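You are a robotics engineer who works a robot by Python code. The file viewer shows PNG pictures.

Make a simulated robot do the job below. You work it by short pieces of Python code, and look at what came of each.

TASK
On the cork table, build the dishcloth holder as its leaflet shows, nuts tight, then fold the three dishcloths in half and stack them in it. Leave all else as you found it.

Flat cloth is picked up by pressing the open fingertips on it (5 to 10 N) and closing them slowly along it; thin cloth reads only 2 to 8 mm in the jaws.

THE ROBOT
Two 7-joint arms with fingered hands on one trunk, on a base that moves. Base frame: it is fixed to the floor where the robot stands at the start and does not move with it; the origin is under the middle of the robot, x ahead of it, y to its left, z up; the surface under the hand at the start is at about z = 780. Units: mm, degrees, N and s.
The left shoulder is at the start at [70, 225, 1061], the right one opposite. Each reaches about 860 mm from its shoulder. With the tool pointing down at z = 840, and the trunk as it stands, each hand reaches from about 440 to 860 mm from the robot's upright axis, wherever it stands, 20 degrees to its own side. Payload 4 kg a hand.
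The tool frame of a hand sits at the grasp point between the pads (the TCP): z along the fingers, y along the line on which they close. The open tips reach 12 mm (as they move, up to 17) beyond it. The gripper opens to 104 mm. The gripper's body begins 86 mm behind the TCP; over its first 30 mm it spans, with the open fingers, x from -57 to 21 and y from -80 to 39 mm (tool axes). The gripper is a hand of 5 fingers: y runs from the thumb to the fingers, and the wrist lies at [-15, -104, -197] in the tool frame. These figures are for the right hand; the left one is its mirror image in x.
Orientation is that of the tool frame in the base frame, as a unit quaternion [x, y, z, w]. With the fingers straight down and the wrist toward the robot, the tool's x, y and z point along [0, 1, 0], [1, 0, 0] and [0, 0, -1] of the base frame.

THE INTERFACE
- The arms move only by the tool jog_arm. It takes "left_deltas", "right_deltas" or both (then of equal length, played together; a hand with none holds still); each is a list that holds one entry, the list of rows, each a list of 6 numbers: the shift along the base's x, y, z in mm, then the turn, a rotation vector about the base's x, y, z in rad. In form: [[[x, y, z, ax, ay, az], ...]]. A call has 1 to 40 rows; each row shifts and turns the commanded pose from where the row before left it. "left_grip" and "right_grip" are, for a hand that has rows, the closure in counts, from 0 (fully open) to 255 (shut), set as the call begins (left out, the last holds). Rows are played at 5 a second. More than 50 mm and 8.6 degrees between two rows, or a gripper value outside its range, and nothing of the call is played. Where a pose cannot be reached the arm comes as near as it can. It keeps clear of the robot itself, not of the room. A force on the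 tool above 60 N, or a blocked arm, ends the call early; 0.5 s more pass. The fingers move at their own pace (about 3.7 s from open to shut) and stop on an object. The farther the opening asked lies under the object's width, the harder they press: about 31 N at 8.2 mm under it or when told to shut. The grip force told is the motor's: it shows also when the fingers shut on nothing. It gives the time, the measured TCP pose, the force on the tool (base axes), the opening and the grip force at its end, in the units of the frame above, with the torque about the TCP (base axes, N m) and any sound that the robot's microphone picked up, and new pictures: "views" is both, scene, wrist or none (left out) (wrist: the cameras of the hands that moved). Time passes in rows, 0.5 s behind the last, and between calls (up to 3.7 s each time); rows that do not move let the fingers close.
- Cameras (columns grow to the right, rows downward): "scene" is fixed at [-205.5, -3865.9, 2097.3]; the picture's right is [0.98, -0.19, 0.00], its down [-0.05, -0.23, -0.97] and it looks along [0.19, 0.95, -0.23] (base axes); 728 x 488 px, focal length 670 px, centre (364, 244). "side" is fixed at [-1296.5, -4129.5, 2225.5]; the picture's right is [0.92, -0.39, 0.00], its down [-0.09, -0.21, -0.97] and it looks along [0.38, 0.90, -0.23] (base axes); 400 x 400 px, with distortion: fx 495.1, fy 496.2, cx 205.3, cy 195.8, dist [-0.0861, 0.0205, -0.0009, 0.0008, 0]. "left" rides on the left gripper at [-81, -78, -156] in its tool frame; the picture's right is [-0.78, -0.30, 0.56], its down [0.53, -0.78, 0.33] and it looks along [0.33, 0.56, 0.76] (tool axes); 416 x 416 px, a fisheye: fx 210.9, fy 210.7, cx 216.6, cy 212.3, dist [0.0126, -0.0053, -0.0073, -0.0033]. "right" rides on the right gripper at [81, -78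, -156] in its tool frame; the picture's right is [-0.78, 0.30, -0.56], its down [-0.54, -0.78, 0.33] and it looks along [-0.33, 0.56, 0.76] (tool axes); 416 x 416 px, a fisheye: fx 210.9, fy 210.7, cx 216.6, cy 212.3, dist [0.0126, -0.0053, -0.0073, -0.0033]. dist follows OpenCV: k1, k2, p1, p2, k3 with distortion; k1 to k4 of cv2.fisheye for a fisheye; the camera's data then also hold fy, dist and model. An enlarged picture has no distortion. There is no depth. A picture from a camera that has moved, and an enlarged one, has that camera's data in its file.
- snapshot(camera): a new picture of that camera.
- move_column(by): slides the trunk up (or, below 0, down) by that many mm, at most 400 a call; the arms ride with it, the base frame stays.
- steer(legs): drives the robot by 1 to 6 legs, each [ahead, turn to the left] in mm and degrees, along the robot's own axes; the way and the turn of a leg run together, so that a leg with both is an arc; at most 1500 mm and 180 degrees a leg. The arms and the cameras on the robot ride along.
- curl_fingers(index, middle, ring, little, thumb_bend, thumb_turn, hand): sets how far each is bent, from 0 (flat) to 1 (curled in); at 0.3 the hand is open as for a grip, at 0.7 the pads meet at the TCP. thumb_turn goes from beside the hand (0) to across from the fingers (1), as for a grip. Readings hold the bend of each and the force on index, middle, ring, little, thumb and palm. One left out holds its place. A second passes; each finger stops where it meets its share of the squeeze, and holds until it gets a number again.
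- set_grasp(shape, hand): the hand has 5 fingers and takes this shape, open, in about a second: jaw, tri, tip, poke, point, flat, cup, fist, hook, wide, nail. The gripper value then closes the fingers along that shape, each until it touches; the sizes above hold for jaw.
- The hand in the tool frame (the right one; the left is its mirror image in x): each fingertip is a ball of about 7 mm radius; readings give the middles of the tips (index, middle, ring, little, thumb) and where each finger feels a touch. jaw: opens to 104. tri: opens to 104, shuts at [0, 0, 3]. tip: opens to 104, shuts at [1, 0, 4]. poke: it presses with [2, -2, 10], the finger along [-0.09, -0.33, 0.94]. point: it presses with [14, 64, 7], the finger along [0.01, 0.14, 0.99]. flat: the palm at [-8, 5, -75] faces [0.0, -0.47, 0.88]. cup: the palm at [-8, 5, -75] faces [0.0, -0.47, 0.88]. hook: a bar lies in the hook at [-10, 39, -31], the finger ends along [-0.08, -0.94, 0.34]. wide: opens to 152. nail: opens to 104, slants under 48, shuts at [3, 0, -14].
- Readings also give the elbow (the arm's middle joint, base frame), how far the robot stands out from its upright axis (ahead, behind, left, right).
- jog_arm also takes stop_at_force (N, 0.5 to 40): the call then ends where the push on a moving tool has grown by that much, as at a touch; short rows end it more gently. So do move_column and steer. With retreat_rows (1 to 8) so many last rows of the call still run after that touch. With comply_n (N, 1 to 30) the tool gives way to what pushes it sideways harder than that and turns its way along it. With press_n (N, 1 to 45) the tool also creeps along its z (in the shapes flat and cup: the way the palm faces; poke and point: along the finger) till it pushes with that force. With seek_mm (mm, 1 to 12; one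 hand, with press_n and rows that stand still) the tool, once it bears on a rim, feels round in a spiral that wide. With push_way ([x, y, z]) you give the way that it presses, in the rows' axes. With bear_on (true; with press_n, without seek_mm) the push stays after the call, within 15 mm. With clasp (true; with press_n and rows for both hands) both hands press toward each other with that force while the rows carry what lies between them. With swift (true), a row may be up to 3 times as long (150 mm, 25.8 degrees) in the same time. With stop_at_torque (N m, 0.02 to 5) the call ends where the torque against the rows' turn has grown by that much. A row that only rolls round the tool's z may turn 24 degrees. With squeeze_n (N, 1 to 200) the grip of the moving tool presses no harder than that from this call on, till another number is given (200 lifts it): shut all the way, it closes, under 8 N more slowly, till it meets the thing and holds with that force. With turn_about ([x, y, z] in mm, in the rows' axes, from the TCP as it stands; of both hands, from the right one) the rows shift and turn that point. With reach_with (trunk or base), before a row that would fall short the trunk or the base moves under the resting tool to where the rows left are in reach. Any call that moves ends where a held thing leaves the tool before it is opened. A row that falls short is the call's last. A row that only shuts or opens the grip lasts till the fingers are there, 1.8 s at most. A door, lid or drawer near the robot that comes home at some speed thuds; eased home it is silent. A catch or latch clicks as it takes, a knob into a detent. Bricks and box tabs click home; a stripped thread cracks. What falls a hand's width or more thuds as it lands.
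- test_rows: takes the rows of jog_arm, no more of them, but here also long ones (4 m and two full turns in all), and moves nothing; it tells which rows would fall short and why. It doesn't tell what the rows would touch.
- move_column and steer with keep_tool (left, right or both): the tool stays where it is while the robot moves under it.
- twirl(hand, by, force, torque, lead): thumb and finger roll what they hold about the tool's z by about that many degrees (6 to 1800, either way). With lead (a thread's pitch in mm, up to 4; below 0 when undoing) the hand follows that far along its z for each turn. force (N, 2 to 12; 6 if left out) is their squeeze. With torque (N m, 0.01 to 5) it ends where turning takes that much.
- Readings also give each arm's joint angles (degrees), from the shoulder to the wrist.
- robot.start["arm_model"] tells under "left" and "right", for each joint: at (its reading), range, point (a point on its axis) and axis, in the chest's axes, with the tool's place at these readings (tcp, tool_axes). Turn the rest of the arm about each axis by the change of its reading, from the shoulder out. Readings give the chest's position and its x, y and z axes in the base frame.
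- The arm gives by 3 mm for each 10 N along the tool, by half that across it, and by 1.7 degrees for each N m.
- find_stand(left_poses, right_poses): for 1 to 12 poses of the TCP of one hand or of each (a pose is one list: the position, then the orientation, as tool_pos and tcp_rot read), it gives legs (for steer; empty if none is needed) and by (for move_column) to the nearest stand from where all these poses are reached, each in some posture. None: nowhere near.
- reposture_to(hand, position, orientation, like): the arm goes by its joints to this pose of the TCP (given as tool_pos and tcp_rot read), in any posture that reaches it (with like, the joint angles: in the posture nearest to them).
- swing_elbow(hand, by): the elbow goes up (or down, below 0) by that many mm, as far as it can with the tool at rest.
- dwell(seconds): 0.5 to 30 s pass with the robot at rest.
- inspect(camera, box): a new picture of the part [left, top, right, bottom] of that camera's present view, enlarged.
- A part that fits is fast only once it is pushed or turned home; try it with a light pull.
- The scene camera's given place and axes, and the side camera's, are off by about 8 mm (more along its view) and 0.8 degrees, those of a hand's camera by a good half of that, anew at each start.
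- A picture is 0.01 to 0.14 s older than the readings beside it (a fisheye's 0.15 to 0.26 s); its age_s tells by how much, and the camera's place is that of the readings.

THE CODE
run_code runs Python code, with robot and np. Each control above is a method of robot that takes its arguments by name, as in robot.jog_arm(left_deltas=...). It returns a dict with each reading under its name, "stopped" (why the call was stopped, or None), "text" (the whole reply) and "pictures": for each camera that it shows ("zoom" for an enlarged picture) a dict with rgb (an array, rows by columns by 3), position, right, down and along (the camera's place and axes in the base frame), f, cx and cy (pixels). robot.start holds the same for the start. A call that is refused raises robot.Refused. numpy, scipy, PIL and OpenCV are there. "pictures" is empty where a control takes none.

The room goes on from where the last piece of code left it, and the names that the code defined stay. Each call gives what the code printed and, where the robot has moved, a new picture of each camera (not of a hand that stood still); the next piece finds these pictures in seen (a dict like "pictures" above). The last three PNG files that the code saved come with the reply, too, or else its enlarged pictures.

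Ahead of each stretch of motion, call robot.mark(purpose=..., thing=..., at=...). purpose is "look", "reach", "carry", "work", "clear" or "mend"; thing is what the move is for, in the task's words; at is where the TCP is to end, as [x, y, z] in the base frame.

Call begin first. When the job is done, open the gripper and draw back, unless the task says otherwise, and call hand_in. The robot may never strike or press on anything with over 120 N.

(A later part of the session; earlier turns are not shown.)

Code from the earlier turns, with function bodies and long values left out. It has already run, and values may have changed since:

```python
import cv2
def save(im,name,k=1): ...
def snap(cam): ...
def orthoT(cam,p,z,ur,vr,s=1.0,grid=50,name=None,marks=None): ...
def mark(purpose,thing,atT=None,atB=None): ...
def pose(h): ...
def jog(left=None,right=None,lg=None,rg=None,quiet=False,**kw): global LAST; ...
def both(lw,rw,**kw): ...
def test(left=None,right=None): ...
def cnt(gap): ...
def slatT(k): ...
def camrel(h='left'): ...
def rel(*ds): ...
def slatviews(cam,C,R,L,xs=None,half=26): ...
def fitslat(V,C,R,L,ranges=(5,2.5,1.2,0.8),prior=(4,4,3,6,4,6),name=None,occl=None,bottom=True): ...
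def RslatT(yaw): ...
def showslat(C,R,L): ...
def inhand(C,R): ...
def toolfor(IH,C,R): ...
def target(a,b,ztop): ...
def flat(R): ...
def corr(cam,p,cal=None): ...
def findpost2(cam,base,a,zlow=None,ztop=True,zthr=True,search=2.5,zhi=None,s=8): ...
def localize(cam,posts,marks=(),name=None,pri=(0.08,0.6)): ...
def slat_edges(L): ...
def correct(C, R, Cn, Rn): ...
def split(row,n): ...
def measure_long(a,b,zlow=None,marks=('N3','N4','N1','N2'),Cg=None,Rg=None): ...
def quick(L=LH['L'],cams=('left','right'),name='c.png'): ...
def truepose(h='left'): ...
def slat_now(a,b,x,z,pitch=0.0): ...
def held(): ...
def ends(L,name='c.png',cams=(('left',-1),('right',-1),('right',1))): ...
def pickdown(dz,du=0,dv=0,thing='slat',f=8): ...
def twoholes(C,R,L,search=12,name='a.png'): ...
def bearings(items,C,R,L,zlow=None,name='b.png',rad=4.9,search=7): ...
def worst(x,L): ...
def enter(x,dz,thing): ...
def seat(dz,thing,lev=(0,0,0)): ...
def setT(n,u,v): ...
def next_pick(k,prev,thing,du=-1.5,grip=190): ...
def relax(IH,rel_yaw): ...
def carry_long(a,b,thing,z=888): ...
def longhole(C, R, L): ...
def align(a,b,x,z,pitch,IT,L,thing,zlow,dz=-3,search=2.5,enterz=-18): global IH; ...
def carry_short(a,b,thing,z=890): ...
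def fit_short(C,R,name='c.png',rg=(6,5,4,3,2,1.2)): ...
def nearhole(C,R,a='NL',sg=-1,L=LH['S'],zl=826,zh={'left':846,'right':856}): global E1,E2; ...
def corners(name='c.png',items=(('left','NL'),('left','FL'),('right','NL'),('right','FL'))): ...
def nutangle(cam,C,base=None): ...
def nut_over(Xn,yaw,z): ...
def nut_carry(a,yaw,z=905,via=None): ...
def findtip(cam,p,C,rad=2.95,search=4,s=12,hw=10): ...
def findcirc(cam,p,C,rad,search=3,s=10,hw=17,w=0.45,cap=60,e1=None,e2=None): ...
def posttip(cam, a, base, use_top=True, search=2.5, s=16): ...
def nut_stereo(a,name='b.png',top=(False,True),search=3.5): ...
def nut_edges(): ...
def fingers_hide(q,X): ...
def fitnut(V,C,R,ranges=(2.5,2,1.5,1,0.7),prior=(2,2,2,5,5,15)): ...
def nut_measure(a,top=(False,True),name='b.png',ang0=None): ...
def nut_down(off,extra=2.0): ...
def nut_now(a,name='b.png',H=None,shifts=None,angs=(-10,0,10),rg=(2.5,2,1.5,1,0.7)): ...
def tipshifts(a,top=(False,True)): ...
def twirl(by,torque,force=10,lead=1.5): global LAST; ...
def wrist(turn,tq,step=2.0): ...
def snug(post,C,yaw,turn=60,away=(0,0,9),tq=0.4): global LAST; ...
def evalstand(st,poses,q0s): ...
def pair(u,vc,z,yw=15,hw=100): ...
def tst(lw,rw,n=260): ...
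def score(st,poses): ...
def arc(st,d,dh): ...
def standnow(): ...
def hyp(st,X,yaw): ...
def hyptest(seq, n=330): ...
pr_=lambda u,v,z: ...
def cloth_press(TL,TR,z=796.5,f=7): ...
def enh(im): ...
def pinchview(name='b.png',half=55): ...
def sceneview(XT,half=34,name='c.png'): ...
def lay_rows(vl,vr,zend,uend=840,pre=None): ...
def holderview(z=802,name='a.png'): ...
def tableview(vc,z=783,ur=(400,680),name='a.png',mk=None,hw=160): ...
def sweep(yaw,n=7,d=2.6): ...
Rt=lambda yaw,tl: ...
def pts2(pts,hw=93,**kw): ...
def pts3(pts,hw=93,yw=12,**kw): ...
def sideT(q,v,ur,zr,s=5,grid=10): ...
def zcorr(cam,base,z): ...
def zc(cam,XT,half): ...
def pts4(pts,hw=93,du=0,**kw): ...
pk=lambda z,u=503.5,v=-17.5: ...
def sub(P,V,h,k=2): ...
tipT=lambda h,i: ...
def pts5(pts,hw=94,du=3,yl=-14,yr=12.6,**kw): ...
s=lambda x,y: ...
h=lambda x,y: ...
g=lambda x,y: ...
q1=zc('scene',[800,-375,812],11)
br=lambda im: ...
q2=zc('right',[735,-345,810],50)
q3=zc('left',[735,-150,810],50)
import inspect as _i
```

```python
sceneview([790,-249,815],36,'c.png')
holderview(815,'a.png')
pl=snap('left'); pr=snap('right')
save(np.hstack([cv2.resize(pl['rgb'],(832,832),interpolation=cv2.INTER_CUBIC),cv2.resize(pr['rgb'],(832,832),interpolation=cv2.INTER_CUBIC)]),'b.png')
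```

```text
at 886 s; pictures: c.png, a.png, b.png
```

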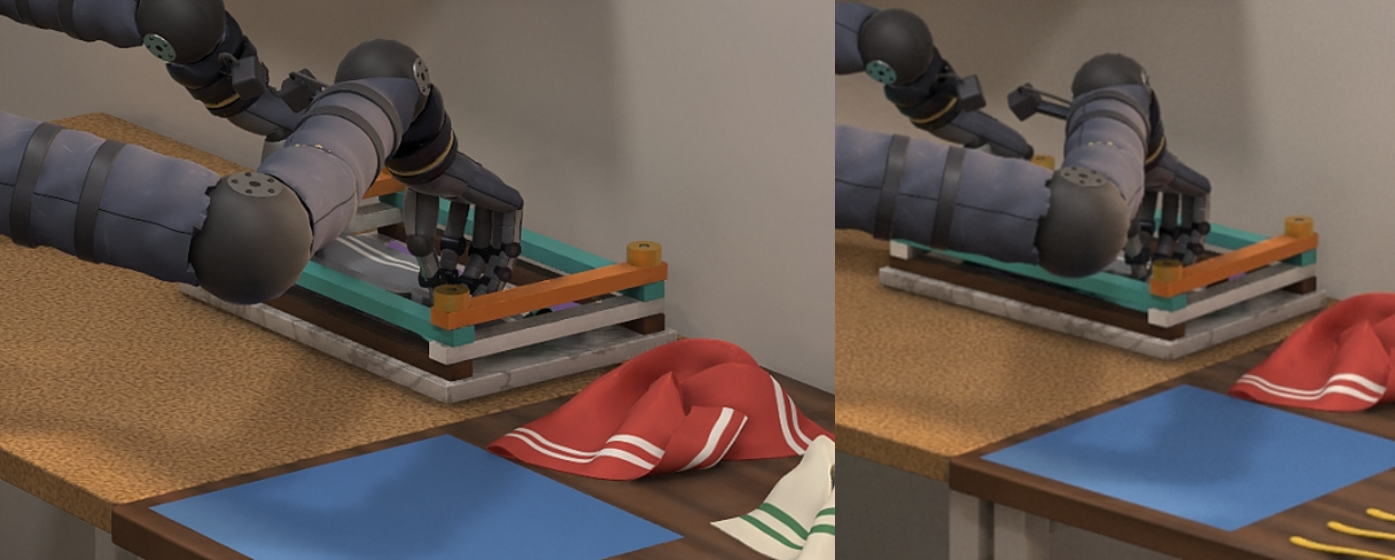

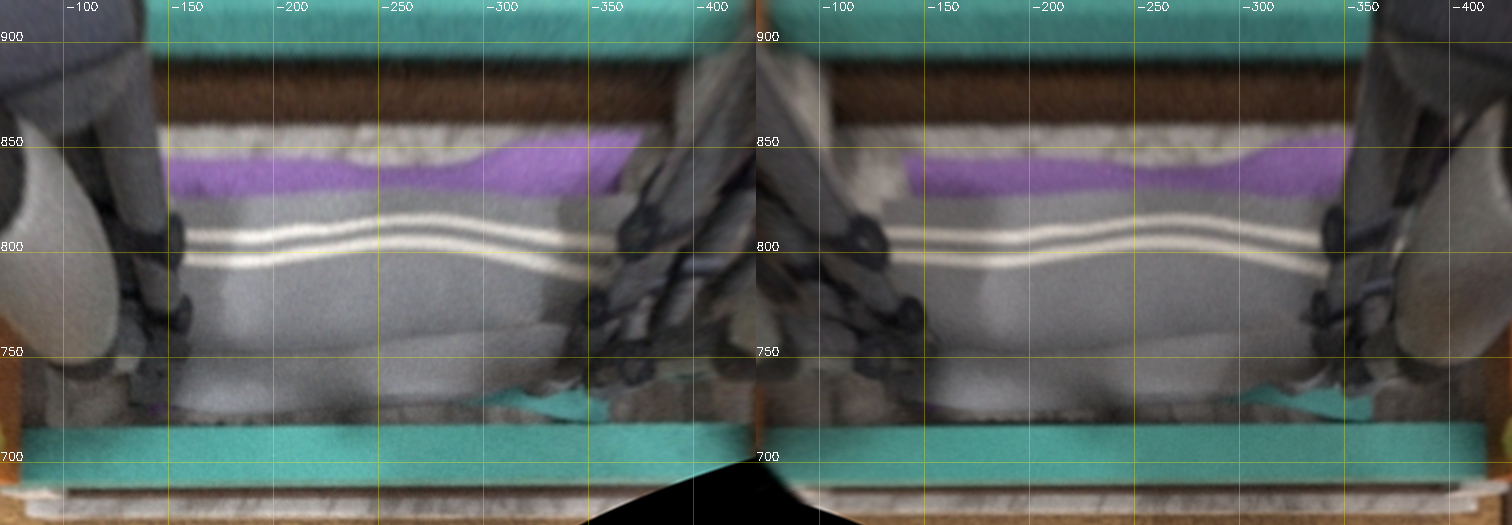

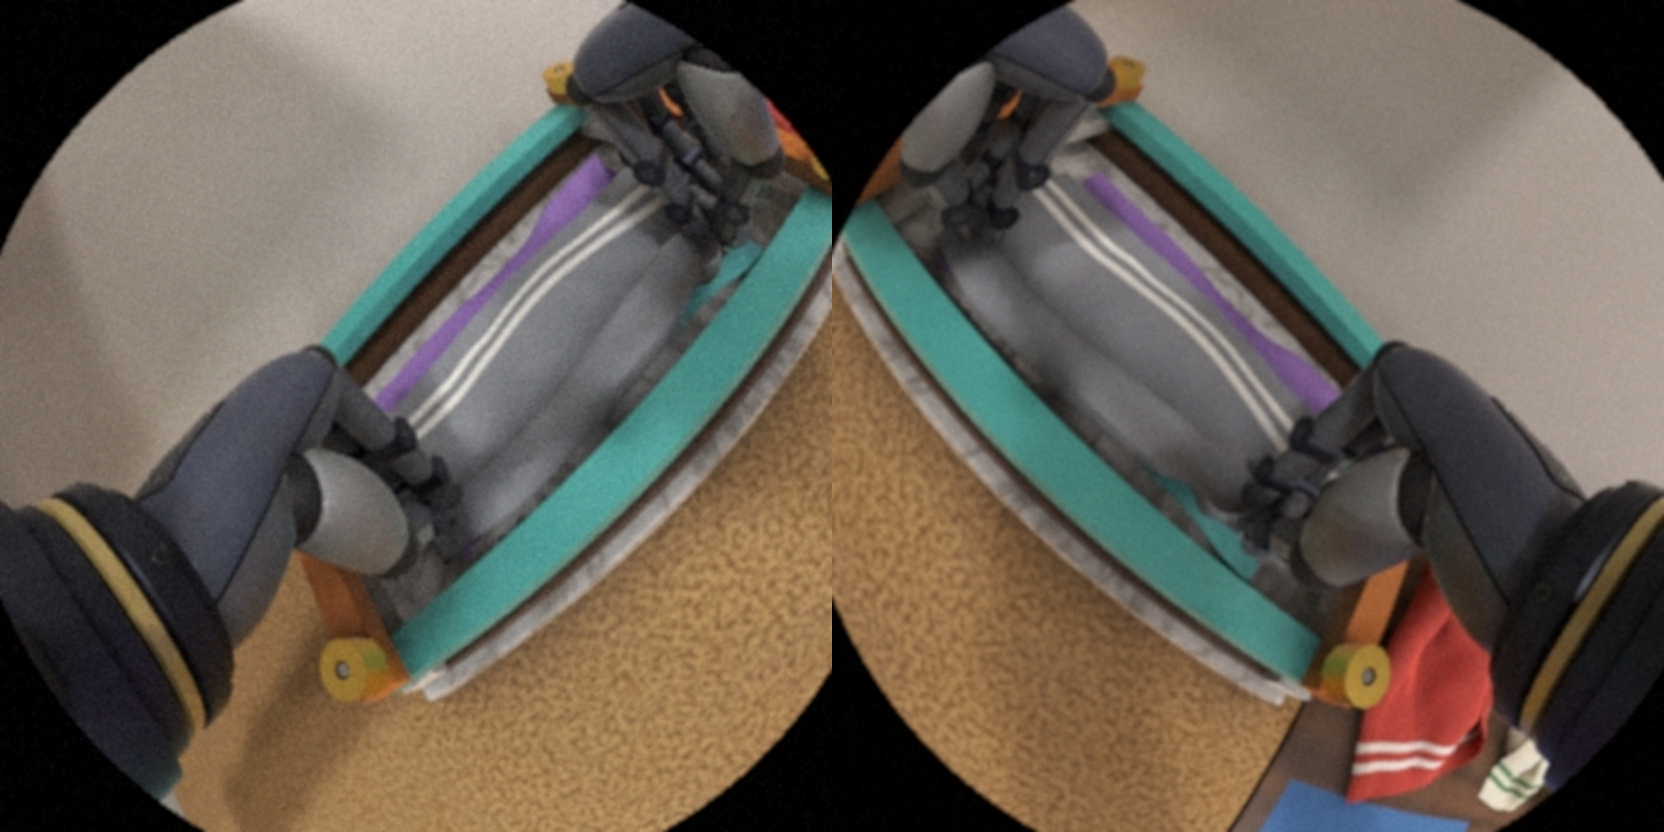

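```python
L,R_=pts5([(775,-249,868,-5),(830,-249,888,-14),(885,-249,890,-26)],du=3,v=12,w=4)
print(len(L)); test(L,R_)
mark('mend','grey dishcloth',[885,-155,890])
r=jog(L,R_)
print(r['stopped'])
```

```text
15
every row is in reach
left fingertips at the last pose, as now bent (base frame): [[876.0, 198.0, 887.0], [873.0, 216.0, 888.0], [870.0, 230.0, 893.0], [863.0, 243.0, 906.0], [868.0, 203.0, 887.0]]
right fingertips at the last pose, as now bent (base frame): [[947.0, 35.0, 887.0], [955.0, 21.0, 888.0], [967.0, 8.0, 892.0], [971.0, -6.0, 906.0], [941.0, 23.0, 883.0]]
t 889.2 stopped None []
left T [ 884.8 -155.6  890. ] yaw -15.48 zax [ 0.434  0.    -0.901] F [-0.5 -0.3  0.9] gap 0.0 gf 24.0 ff [0.0, 0.0, 0.1, 0.0, 0.0, 0.0]
   tips [[-5.8, -1.4, 2.8], [13.1, -0.7, 4.0], [27.4, 0.0, 0.6], [42.4, 0.9, -12.5], [1.1, -7.3, -0.1]] q [89.0, 0.0, -95.0, 59.0, 33.0, -52.0, 67.0] elb [ 534.  138. 1052.] chestz 1059.7
right T [ 888.5 -342.8  890.5] yaw 14.03 zax [ 0.437 -0.001 -0.899] F [ 0.7 -0.4  0.9] gap 0.0 gf 23.6 ff [0.0, 0.1, 0.1, 0.0, 0.0, 0.0]
   tips [[5.9, -2.7, 2.2], [-9.7, -4.3, 1.5], [-28.4, -0.1, 0.9], [-43.0, 1.6, -11.9], [0.3, -14.9, 1.1]] q [71.0, 46.0, -65.0, 80.0, -135.0, 41.0, -153.0] elb [ 437. -517.  987.] chestz 1059.7
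None
at 889 s; pictures: scene, right, left, side
```

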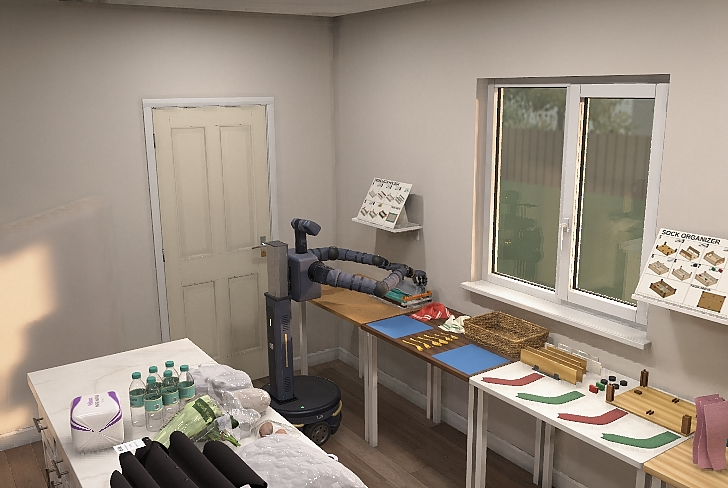

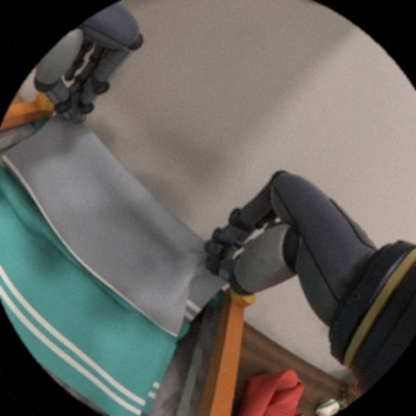

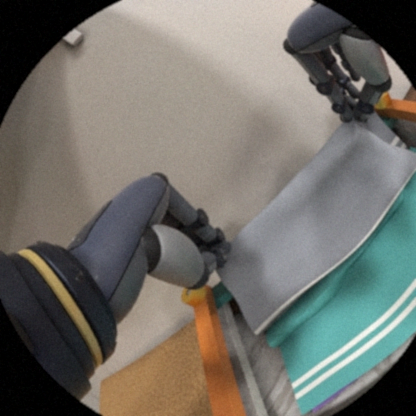

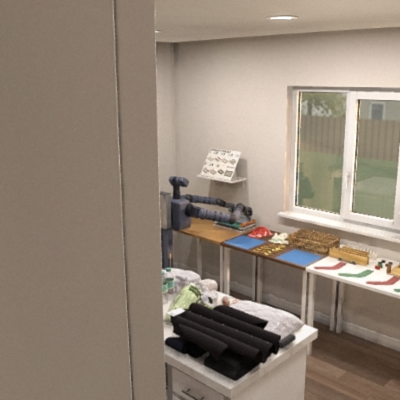

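```python
sceneview([790,-249,830],36,'c.png')
holderview(812,'a.png')
pl=snap('left'); pr=snap('right')
save(np.hstack([cv2.resize(pl['rgb'],(832,832),interpolation=cv2.INTER_CUBIC),cv2.resize(pr['rgb'],(832,832),interpolation=cv2.INTER_CUBIC)]),'b.png')
```

```text
at 889 s; pictures: c.png, a.png, b.png
```

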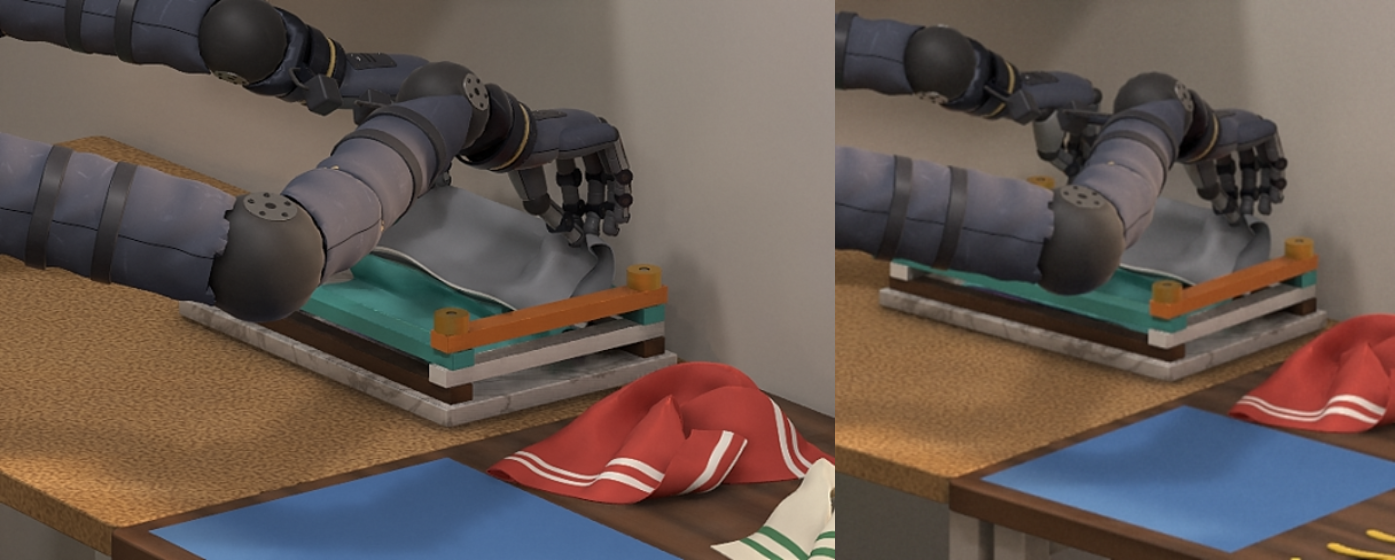

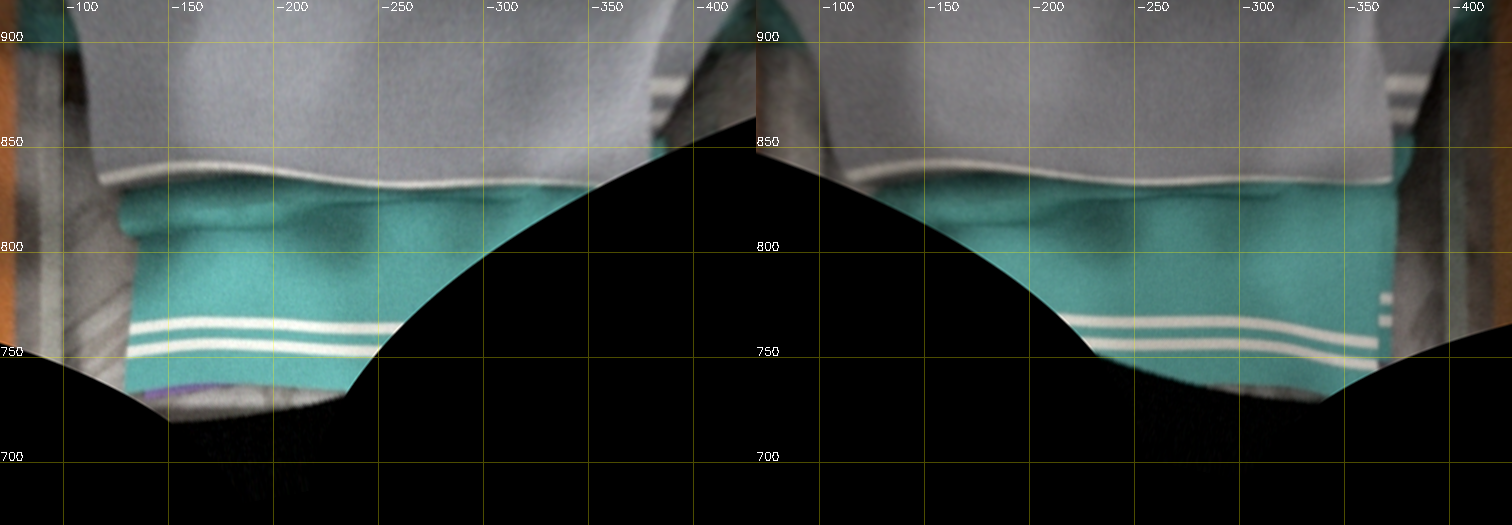

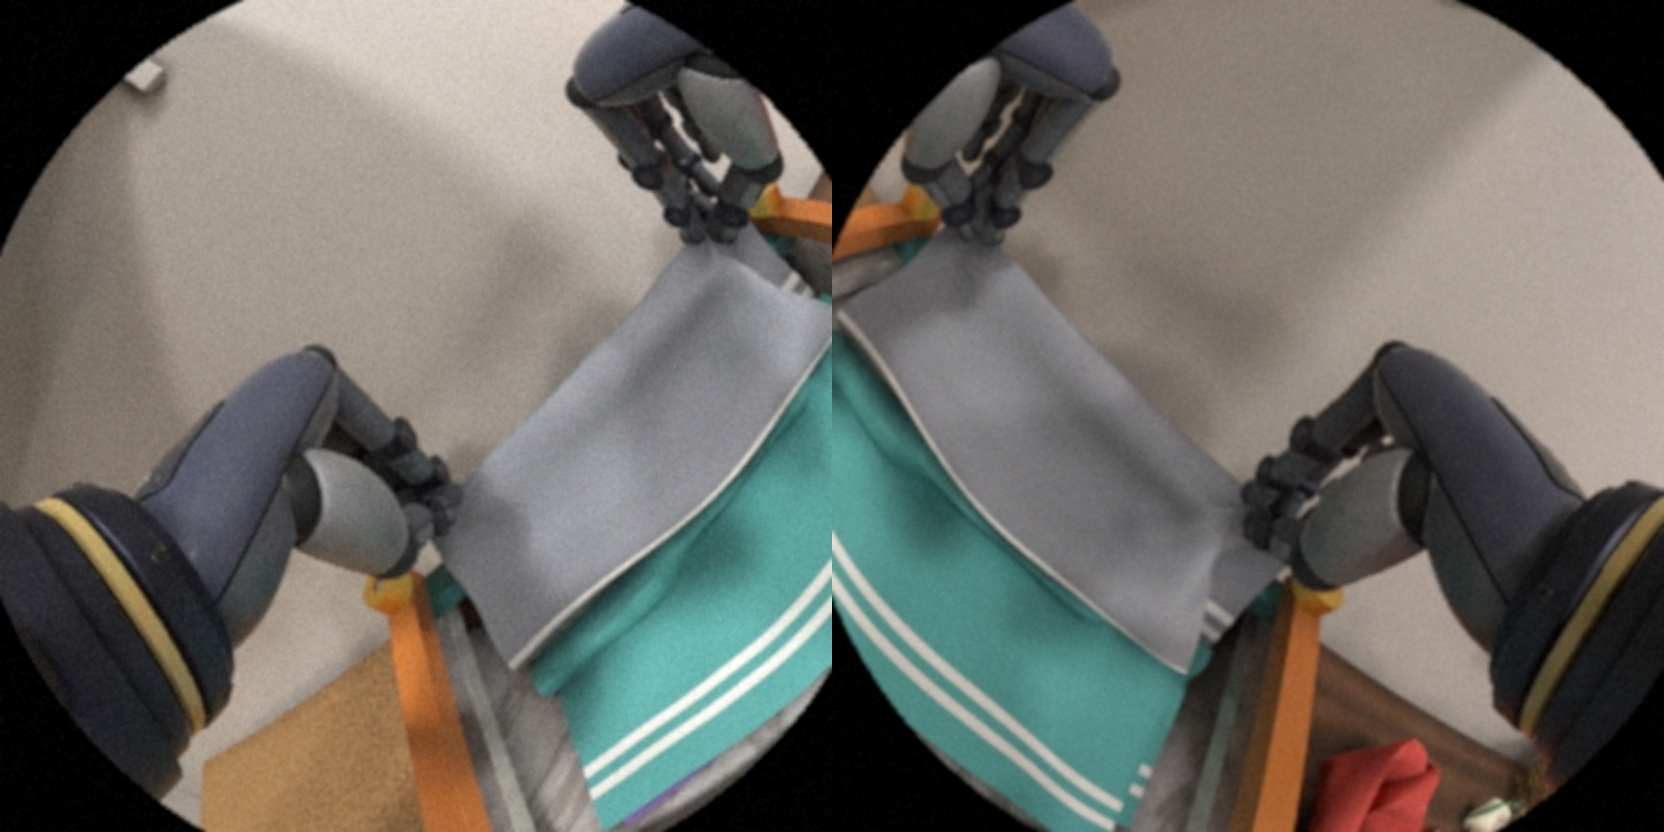

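```python
L,R_=pts5([(915,-249,893,-34),(928,-249,920,-42),(930,-249,960,-44)],du=3,v=10,w=4)
print(len(L)); test(L,R_)
mark('mend','grey dishcloth',[930,-155,960])
r=jog(L,R_)
print(r['stopped'])
```

```text
13
every row is in reach
left fingertips at the last pose, as now bent (base frame): [[919.0, 216.0, 956.0], [915.0, 235.0, 959.0], [910.0, 248.0, 965.0], [900.0, 259.0, 977.0], [911.0, 222.0, 956.0]]
right fingertips at the last pose, as now bent (base frame): [[989.0, 53.0, 955.0], [997.0, 39.0, 957.0], [1008.0, 25.0, 963.0], [1008.0, 10.0, 976.0], [985.0, 42.0, 949.0]]
t 892.4 stopped None []
left T [ 929.8 -155.4  960.4] yaw -19.16 zax [ 0.698 -0.005 -0.716] F [-0.4  0.4  1.1] gap 0.0 gf 24.1 ff [0.0, 0.0, 0.1, 0.0, 0.0, 0.0]
   tips [[-5.8, -1.4, 2.8], [13.1, -0.7, 4.0], [27.4, 0.0, 0.6], [42.4, 0.9, -12.5], [1.1, -7.3, -0.1]] q [90.0, -1.0, -96.0, 55.0, 12.0, -47.0, 78.0] elb [ 534.  131. 1060.] chestz 1060.8
right T [ 933.  -343.1  959.2] yaw 17.13 zax [ 0.698 -0.003 -0.716] F [1.1 0.8 0.6] gap 0.0 gf 24.2 ff [0.1, 0.1, 0.0, 0.0, 0.1, 0.0]
   tips [[5.9, -2.7, 2.2], [-9.7, -4.3, 1.5], [-28.4, -0.1, 0.9], [-43.0, 1.6, -11.9], [0.3, -14.9, 1.1]] q [68.0, 43.0, -58.0, 77.0, -154.0, 29.0, -145.0] elb [ 445. -504.  976.] chestz 1060.8
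None
at 892 s; pictures: scene, right, left, side
```

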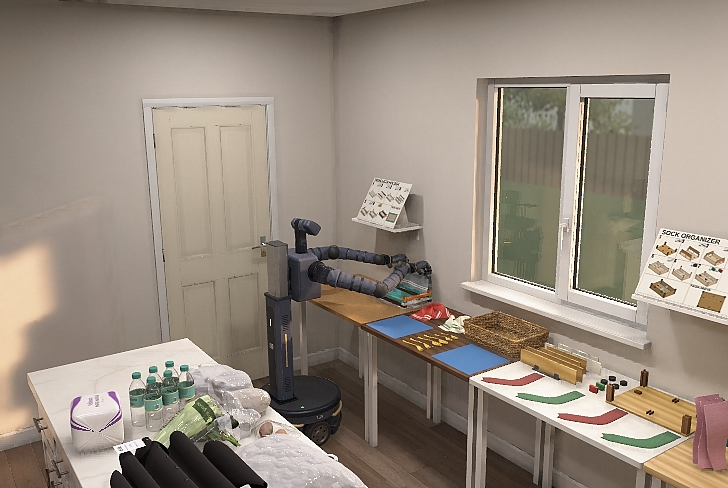

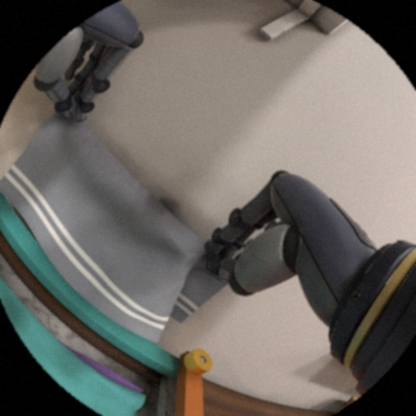

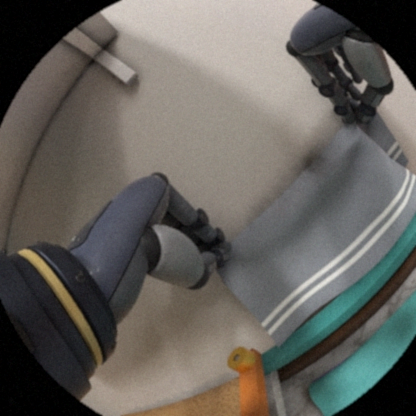

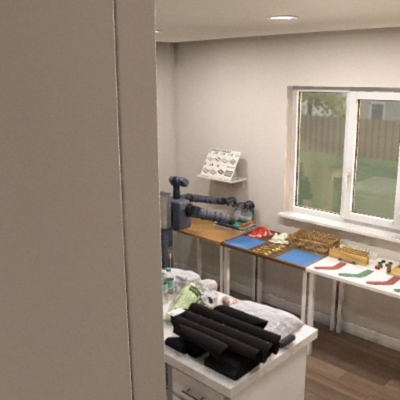

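```python
sceneview([800,-249,840],36,'c.png')
holderview(812,'a.png')
pl=snap('left'); pr=snap('right')
save(np.hstack([cv2.resize(pl['rgb'],(832,832),interpolation=cv2.INTER_CUBIC),cv2.resize(pr['rgb'],(832,832),interpolation=cv2.INTER_CUBIC)]),'b.png')
```

```text
at 894 s; pictures: c.png, a.png, b.png
```

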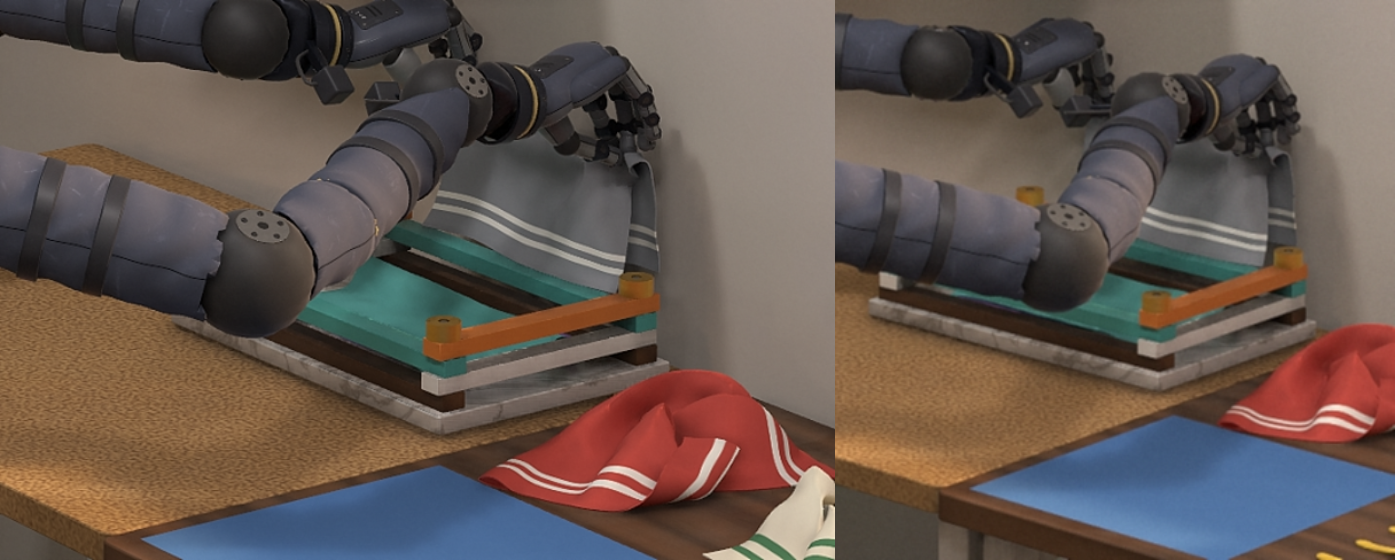

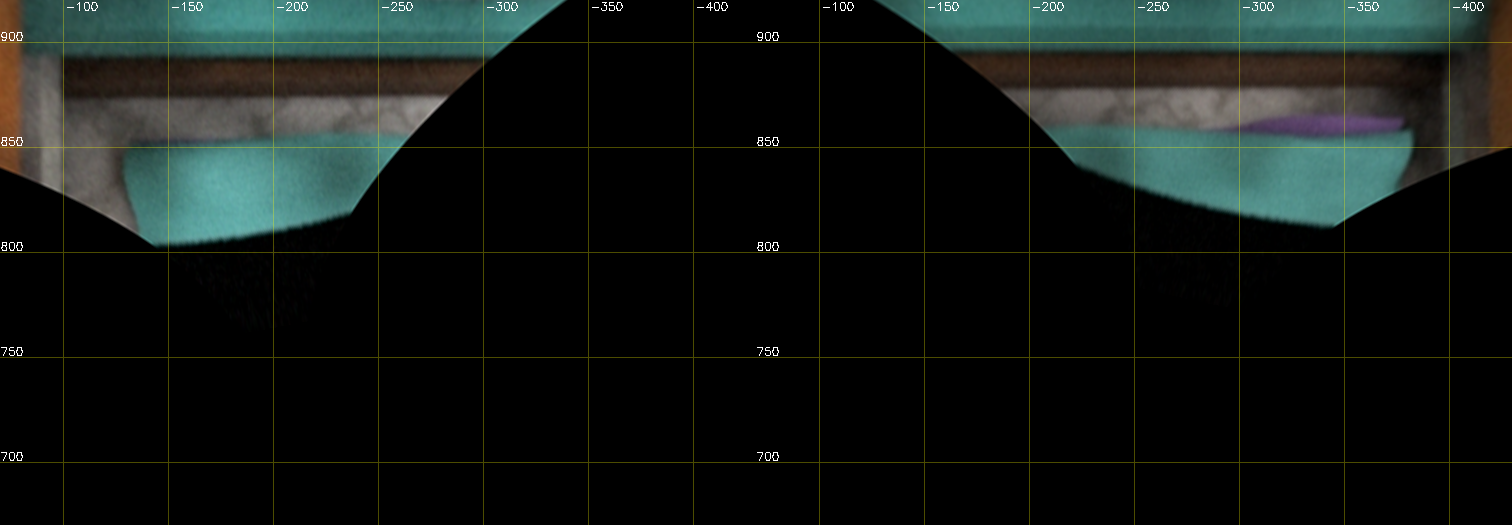

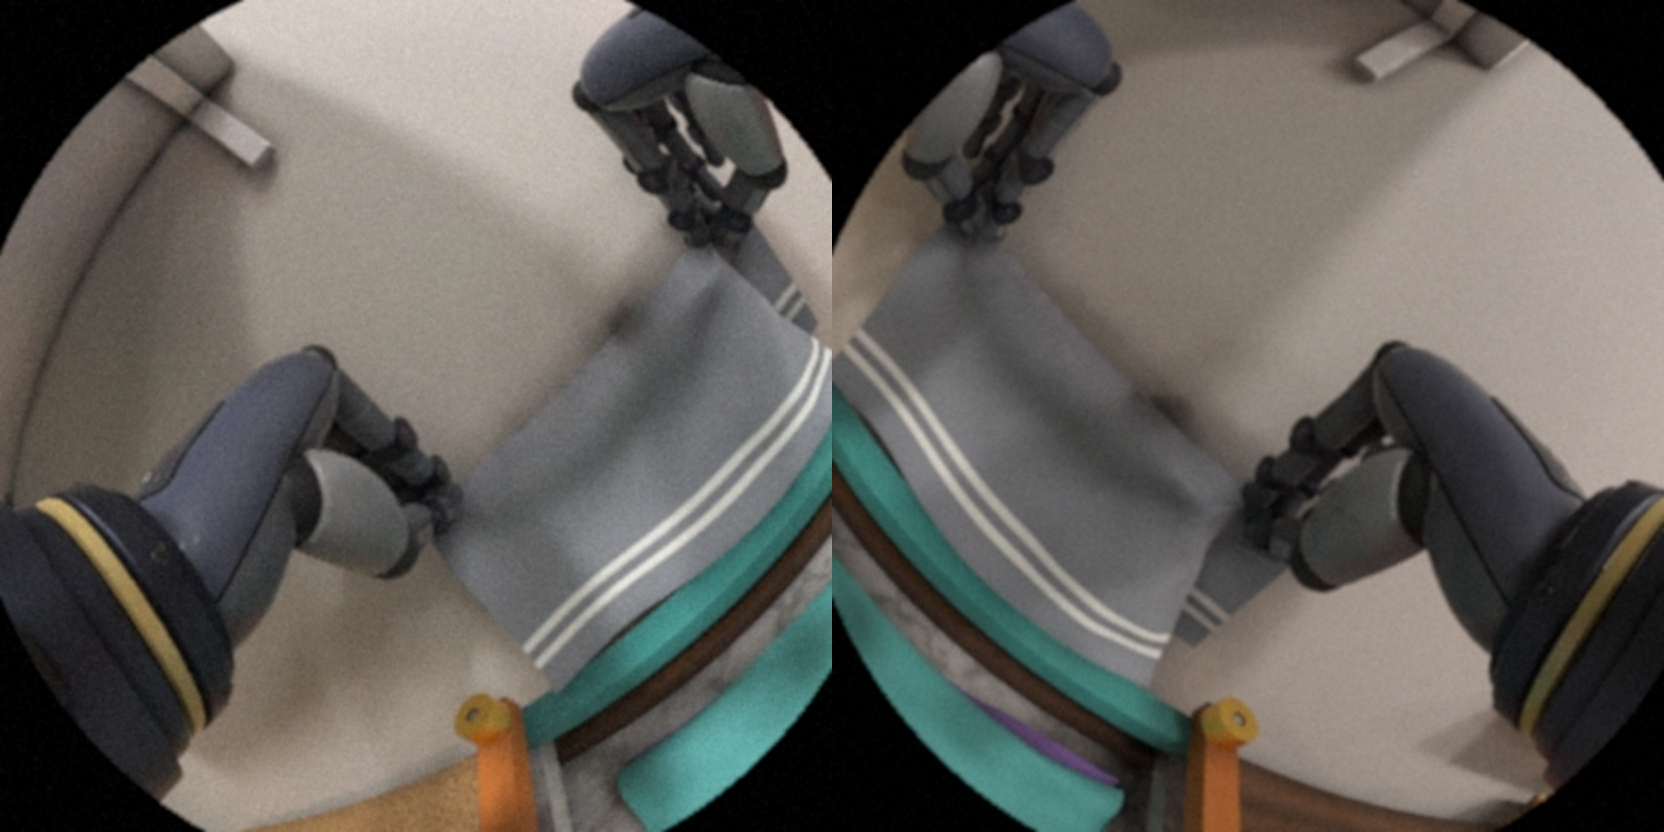

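```python
L,R_=pts5([(928,-249,945,-44),(898,-249,930,-35),(852,-249,908,-21),(835,-249,899,-16)],du=3,v=12,w=4)
print(len(L)); test(L,R_)
mark('carry','grey dishcloth',[835,-155,899])
r=jog(L,R_)
print(r['stopped'])
```

```text
12
every row is in reach
left fingertips at the last pose, as now bent (base frame): [[830.0, 179.0, 895.0], [827.0, 198.0, 895.0], [824.0, 212.0, 901.0], [820.0, 226.0, 913.0], [822.0, 185.0, 897.0]]
right fingertips at the last pose, as now bent (base frame): [[900.0, 15.0, 897.0], [908.0, 1.0, 897.0], [921.0, -11.0, 900.0], [927.0, -24.0, 914.0], [893.0, 3.0, 895.0]]
t 896.3 stopped None []
left T [ 835.2 -154.3  898.4] yaw -14.67 zax [ 0.274 -0.003 -0.962] F [-0.4  0.3  0.9] gap 0.0 gf 23.8 ff [0.1, 0.0, 0.0, 0.1, 0.0, 0.0]
   tips [[-5.8, -1.4, 2.8], [13.1, -0.7, 4.0], [27.4, 0.0, 0.6], [42.4, 0.9, -12.5], [1.1, -7.3, -0.1]] q [92.0, 3.0, -93.0, 68.0, 46.0, -60.0, 63.0] elb [ 535.  157. 1071.] chestz 1058.7
right T [ 837.5 -343.   898.9] yaw 13.03 zax [ 0.267  0.001 -0.964] F [-0.6 -0.2  0.1] gap 0.0 gf 23.8 ff [0.0, 0.1, 0.1, 0.1, 0.1, 0.0]
   tips [[5.9, -2.7, 2.2], [-9.7, -4.3, 1.5], [-28.4, -0.1, 0.9], [-43.0, 1.6, -11.9], [0.3, -14.9, 1.1]] q [74.0, 50.0, -66.0, 87.0, -124.0, 54.0, -154.0] elb [ 425. -535. 1005.] chestz 1058.7
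None
at 896 s; pictures: scene, right, left, side
```

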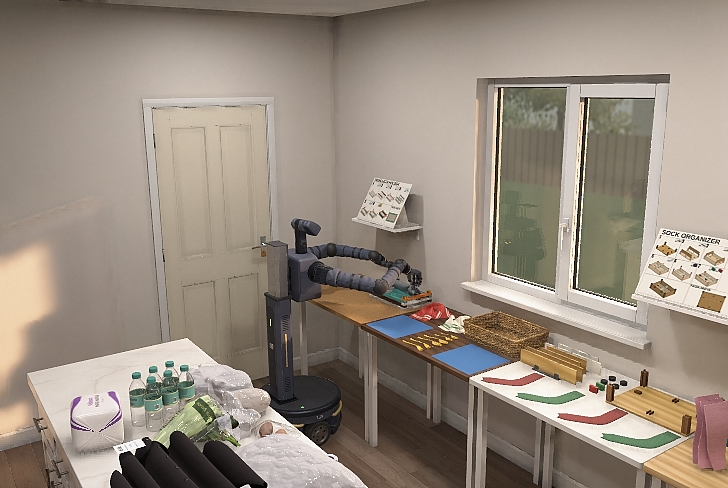

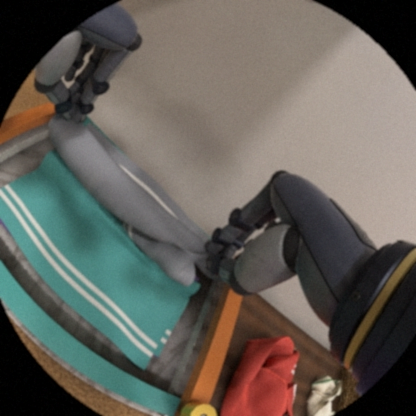

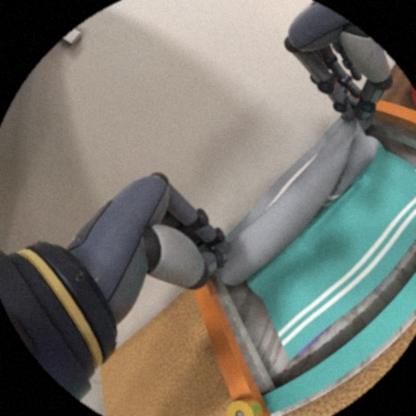

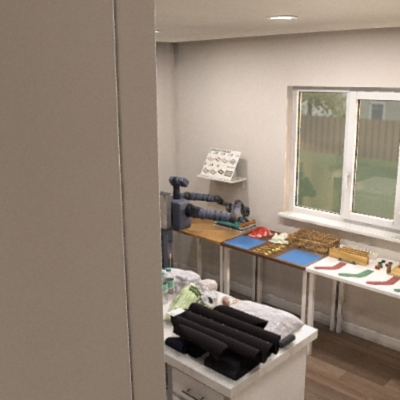

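```python
sceneview([830,-300,840],26,'c.png')
holderview(812,'a.png')
pl=snap('left'); pr=snap('right')
save(np.hstack([cv2.resize(pl['rgb'],(832,832),interpolation=cv2.INTER_CUBIC),cv2.resize(pr['rgb'],(832,832),interpolation=cv2.INTER_CUBIC)]),'b.png')
```

```text
at 897 s; pictures: c.png, a.png, b.png
```

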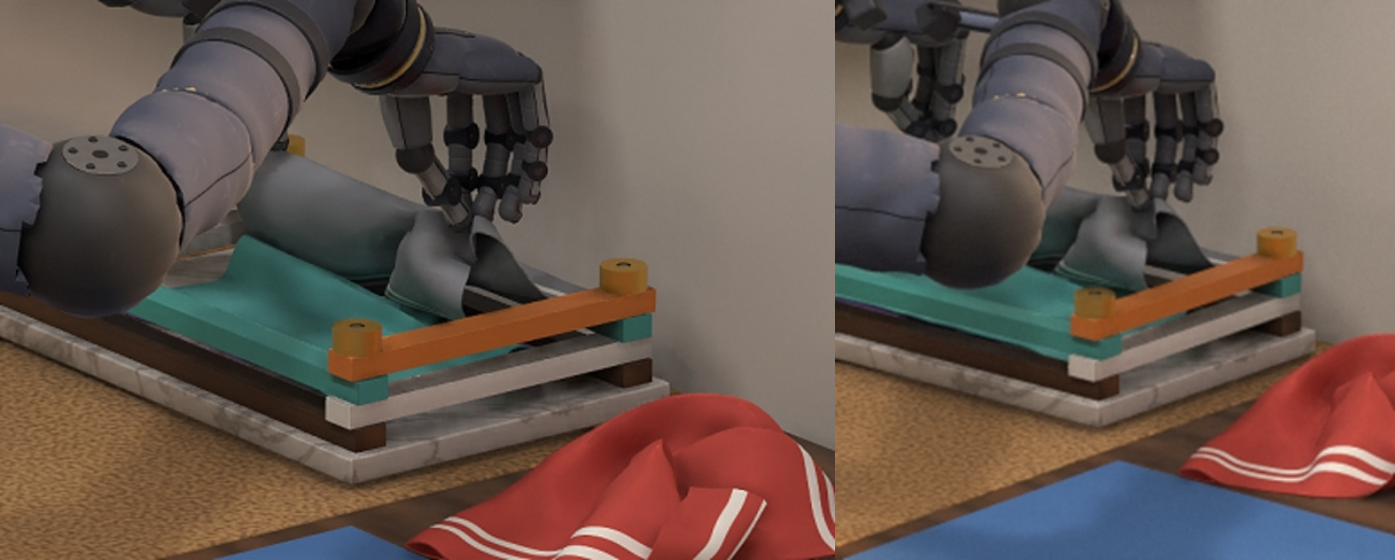

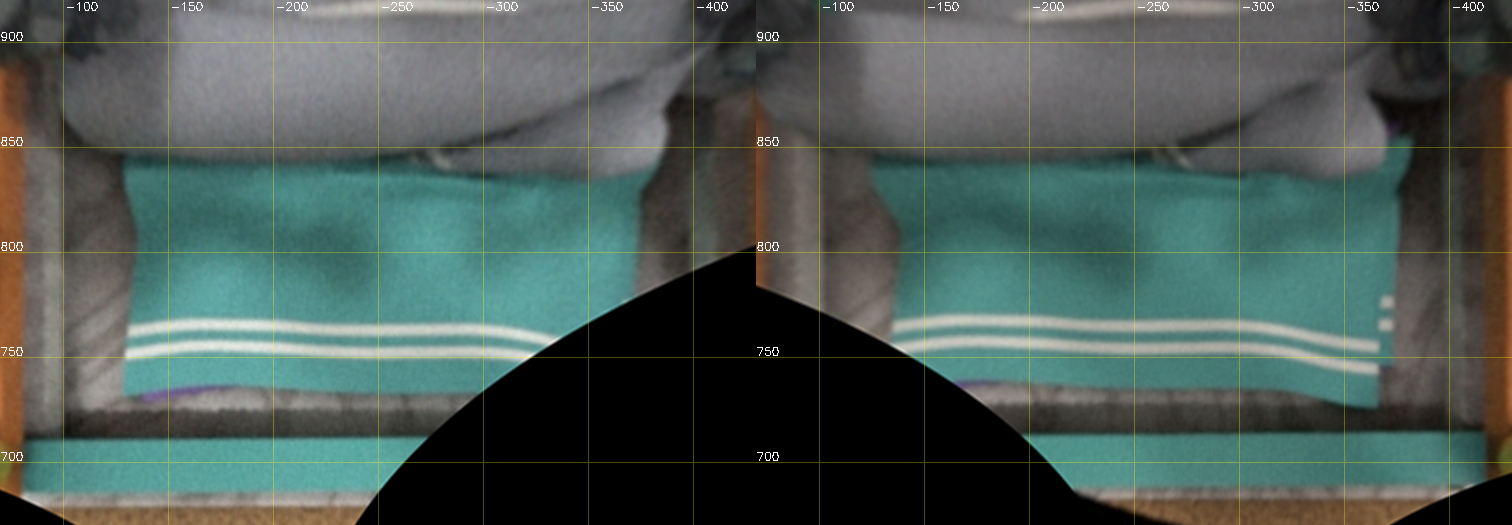

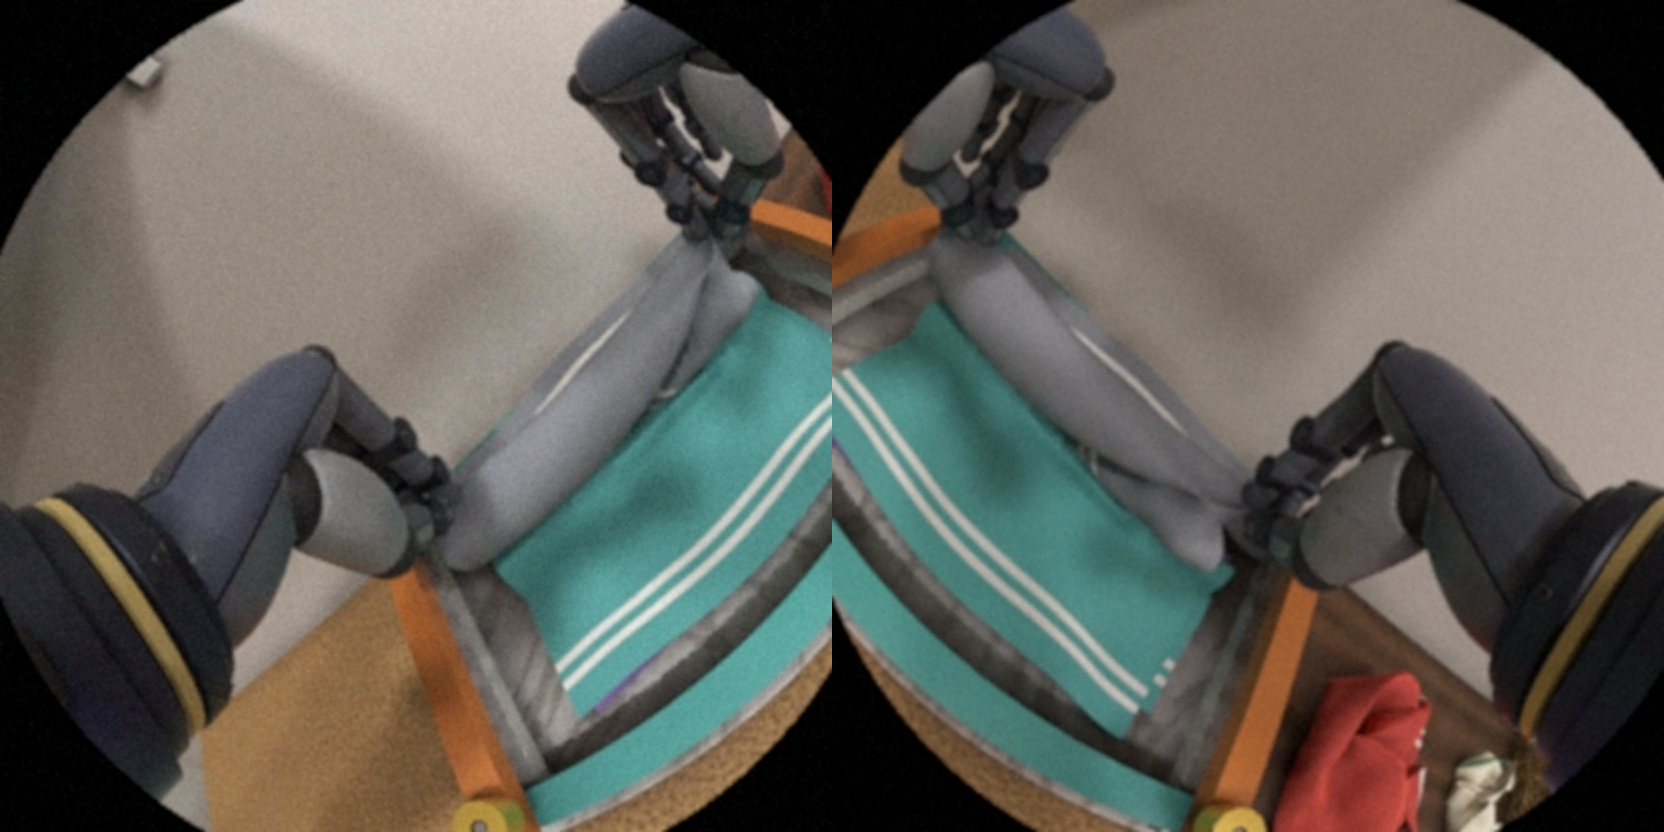

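```python
L,R_=pts5([(812,-249,882,-10),(792,-249,862,-5),(779,-249,846,-2)],du=3,v=9,w=4)
print(len(L)); test(L,R_)
mark('carry','grey dishcloth',[779,-155,846])
r=jog(L,R_)
print(r['stopped'])
```

```text
11
every row is in reach
left fingertips at the last pose, as now bent (base frame): [[777.0, 156.0, 843.0], [774.0, 175.0, 842.0], [773.0, 190.0, 846.0], [771.0, 204.0, 859.0], [770.0, 162.0, 846.0]]
right fingertips at the last pose, as now bent (base frame): [[848.0, -7.0, 845.0], [857.0, -21.0, 845.0], [870.0, -33.0, 846.0], [879.0, -45.0, 859.0], [842.0, -19.0, 845.0]]
t 899.2 stopped None []
left T [ 779.5 -154.6  845.8] yaw -13.93 zax [ 0.034  0.008 -0.999] F [-0.2  0.7  0.6] gap 0.0 gf 24.2 ff [0.0, 0.1, 0.1, 0.0, 0.0, 0.0]
   tips [[-5.8, -1.4, 2.8], [13.1, -0.7, 4.0], [27.4, 0.0, 0.6], [42.4, 0.9, -12.5], [1.1, -7.3, -0.1]] q [89.0, 4.0, -91.0, 71.0, 56.0, -67.0, 60.0] elb [ 534.  161. 1050.] chestz 1058.7
right T [ 782.3 -343.1  846.2] yaw 12.5 zax [ 0.037 -0.001 -0.999] F [-0.6  0.5  0.5] gap 0.0 gf 24.2 ff [0.0, 0.0, 0.0, 0.1, 0.0, 0.1]
   tips [[5.9, -2.7, 2.2], [-10.0, -4.1, 2.9], [-28.4, -0.1, 0.9], [-43.0, 1.6, -11.9], [0.0, -14.3, 1.4]] q [72.0, 52.0, -68.0, 90.0, -117.0, 62.0, -154.0] elb [ 414. -542. 1000.] chestz 1058.7
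None
at 899 s; pictures: scene, right, left, side
```

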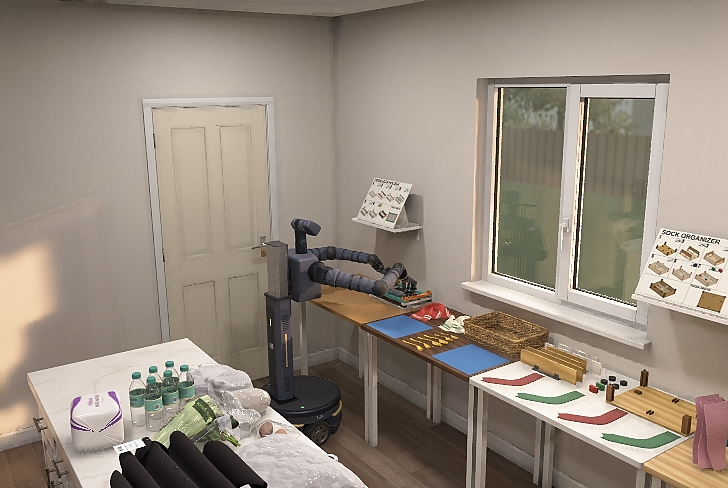

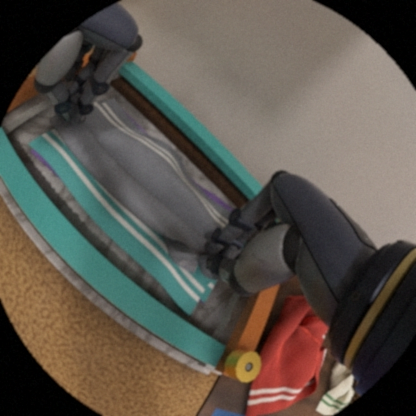

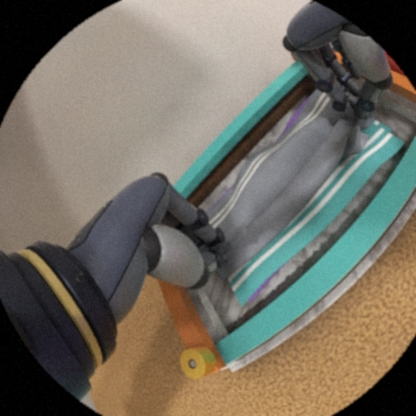

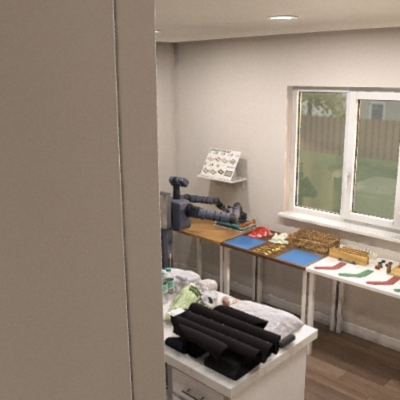

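```python
sceneview([830,-300,830],26,'c.png')
holderview(818,'a.png')
pl=snap('left'); pr=snap('right')
save(np.hstack([cv2.resize(pl['rgb'],(832,832),interpolation=cv2.INTER_CUBIC),cv2.resize(pr['rgb'],(832,832),interpolation=cv2.INTER_CUBIC)]),'b.png')
```

```text
at 899 s; pictures: c.png, a.png, b.png
```

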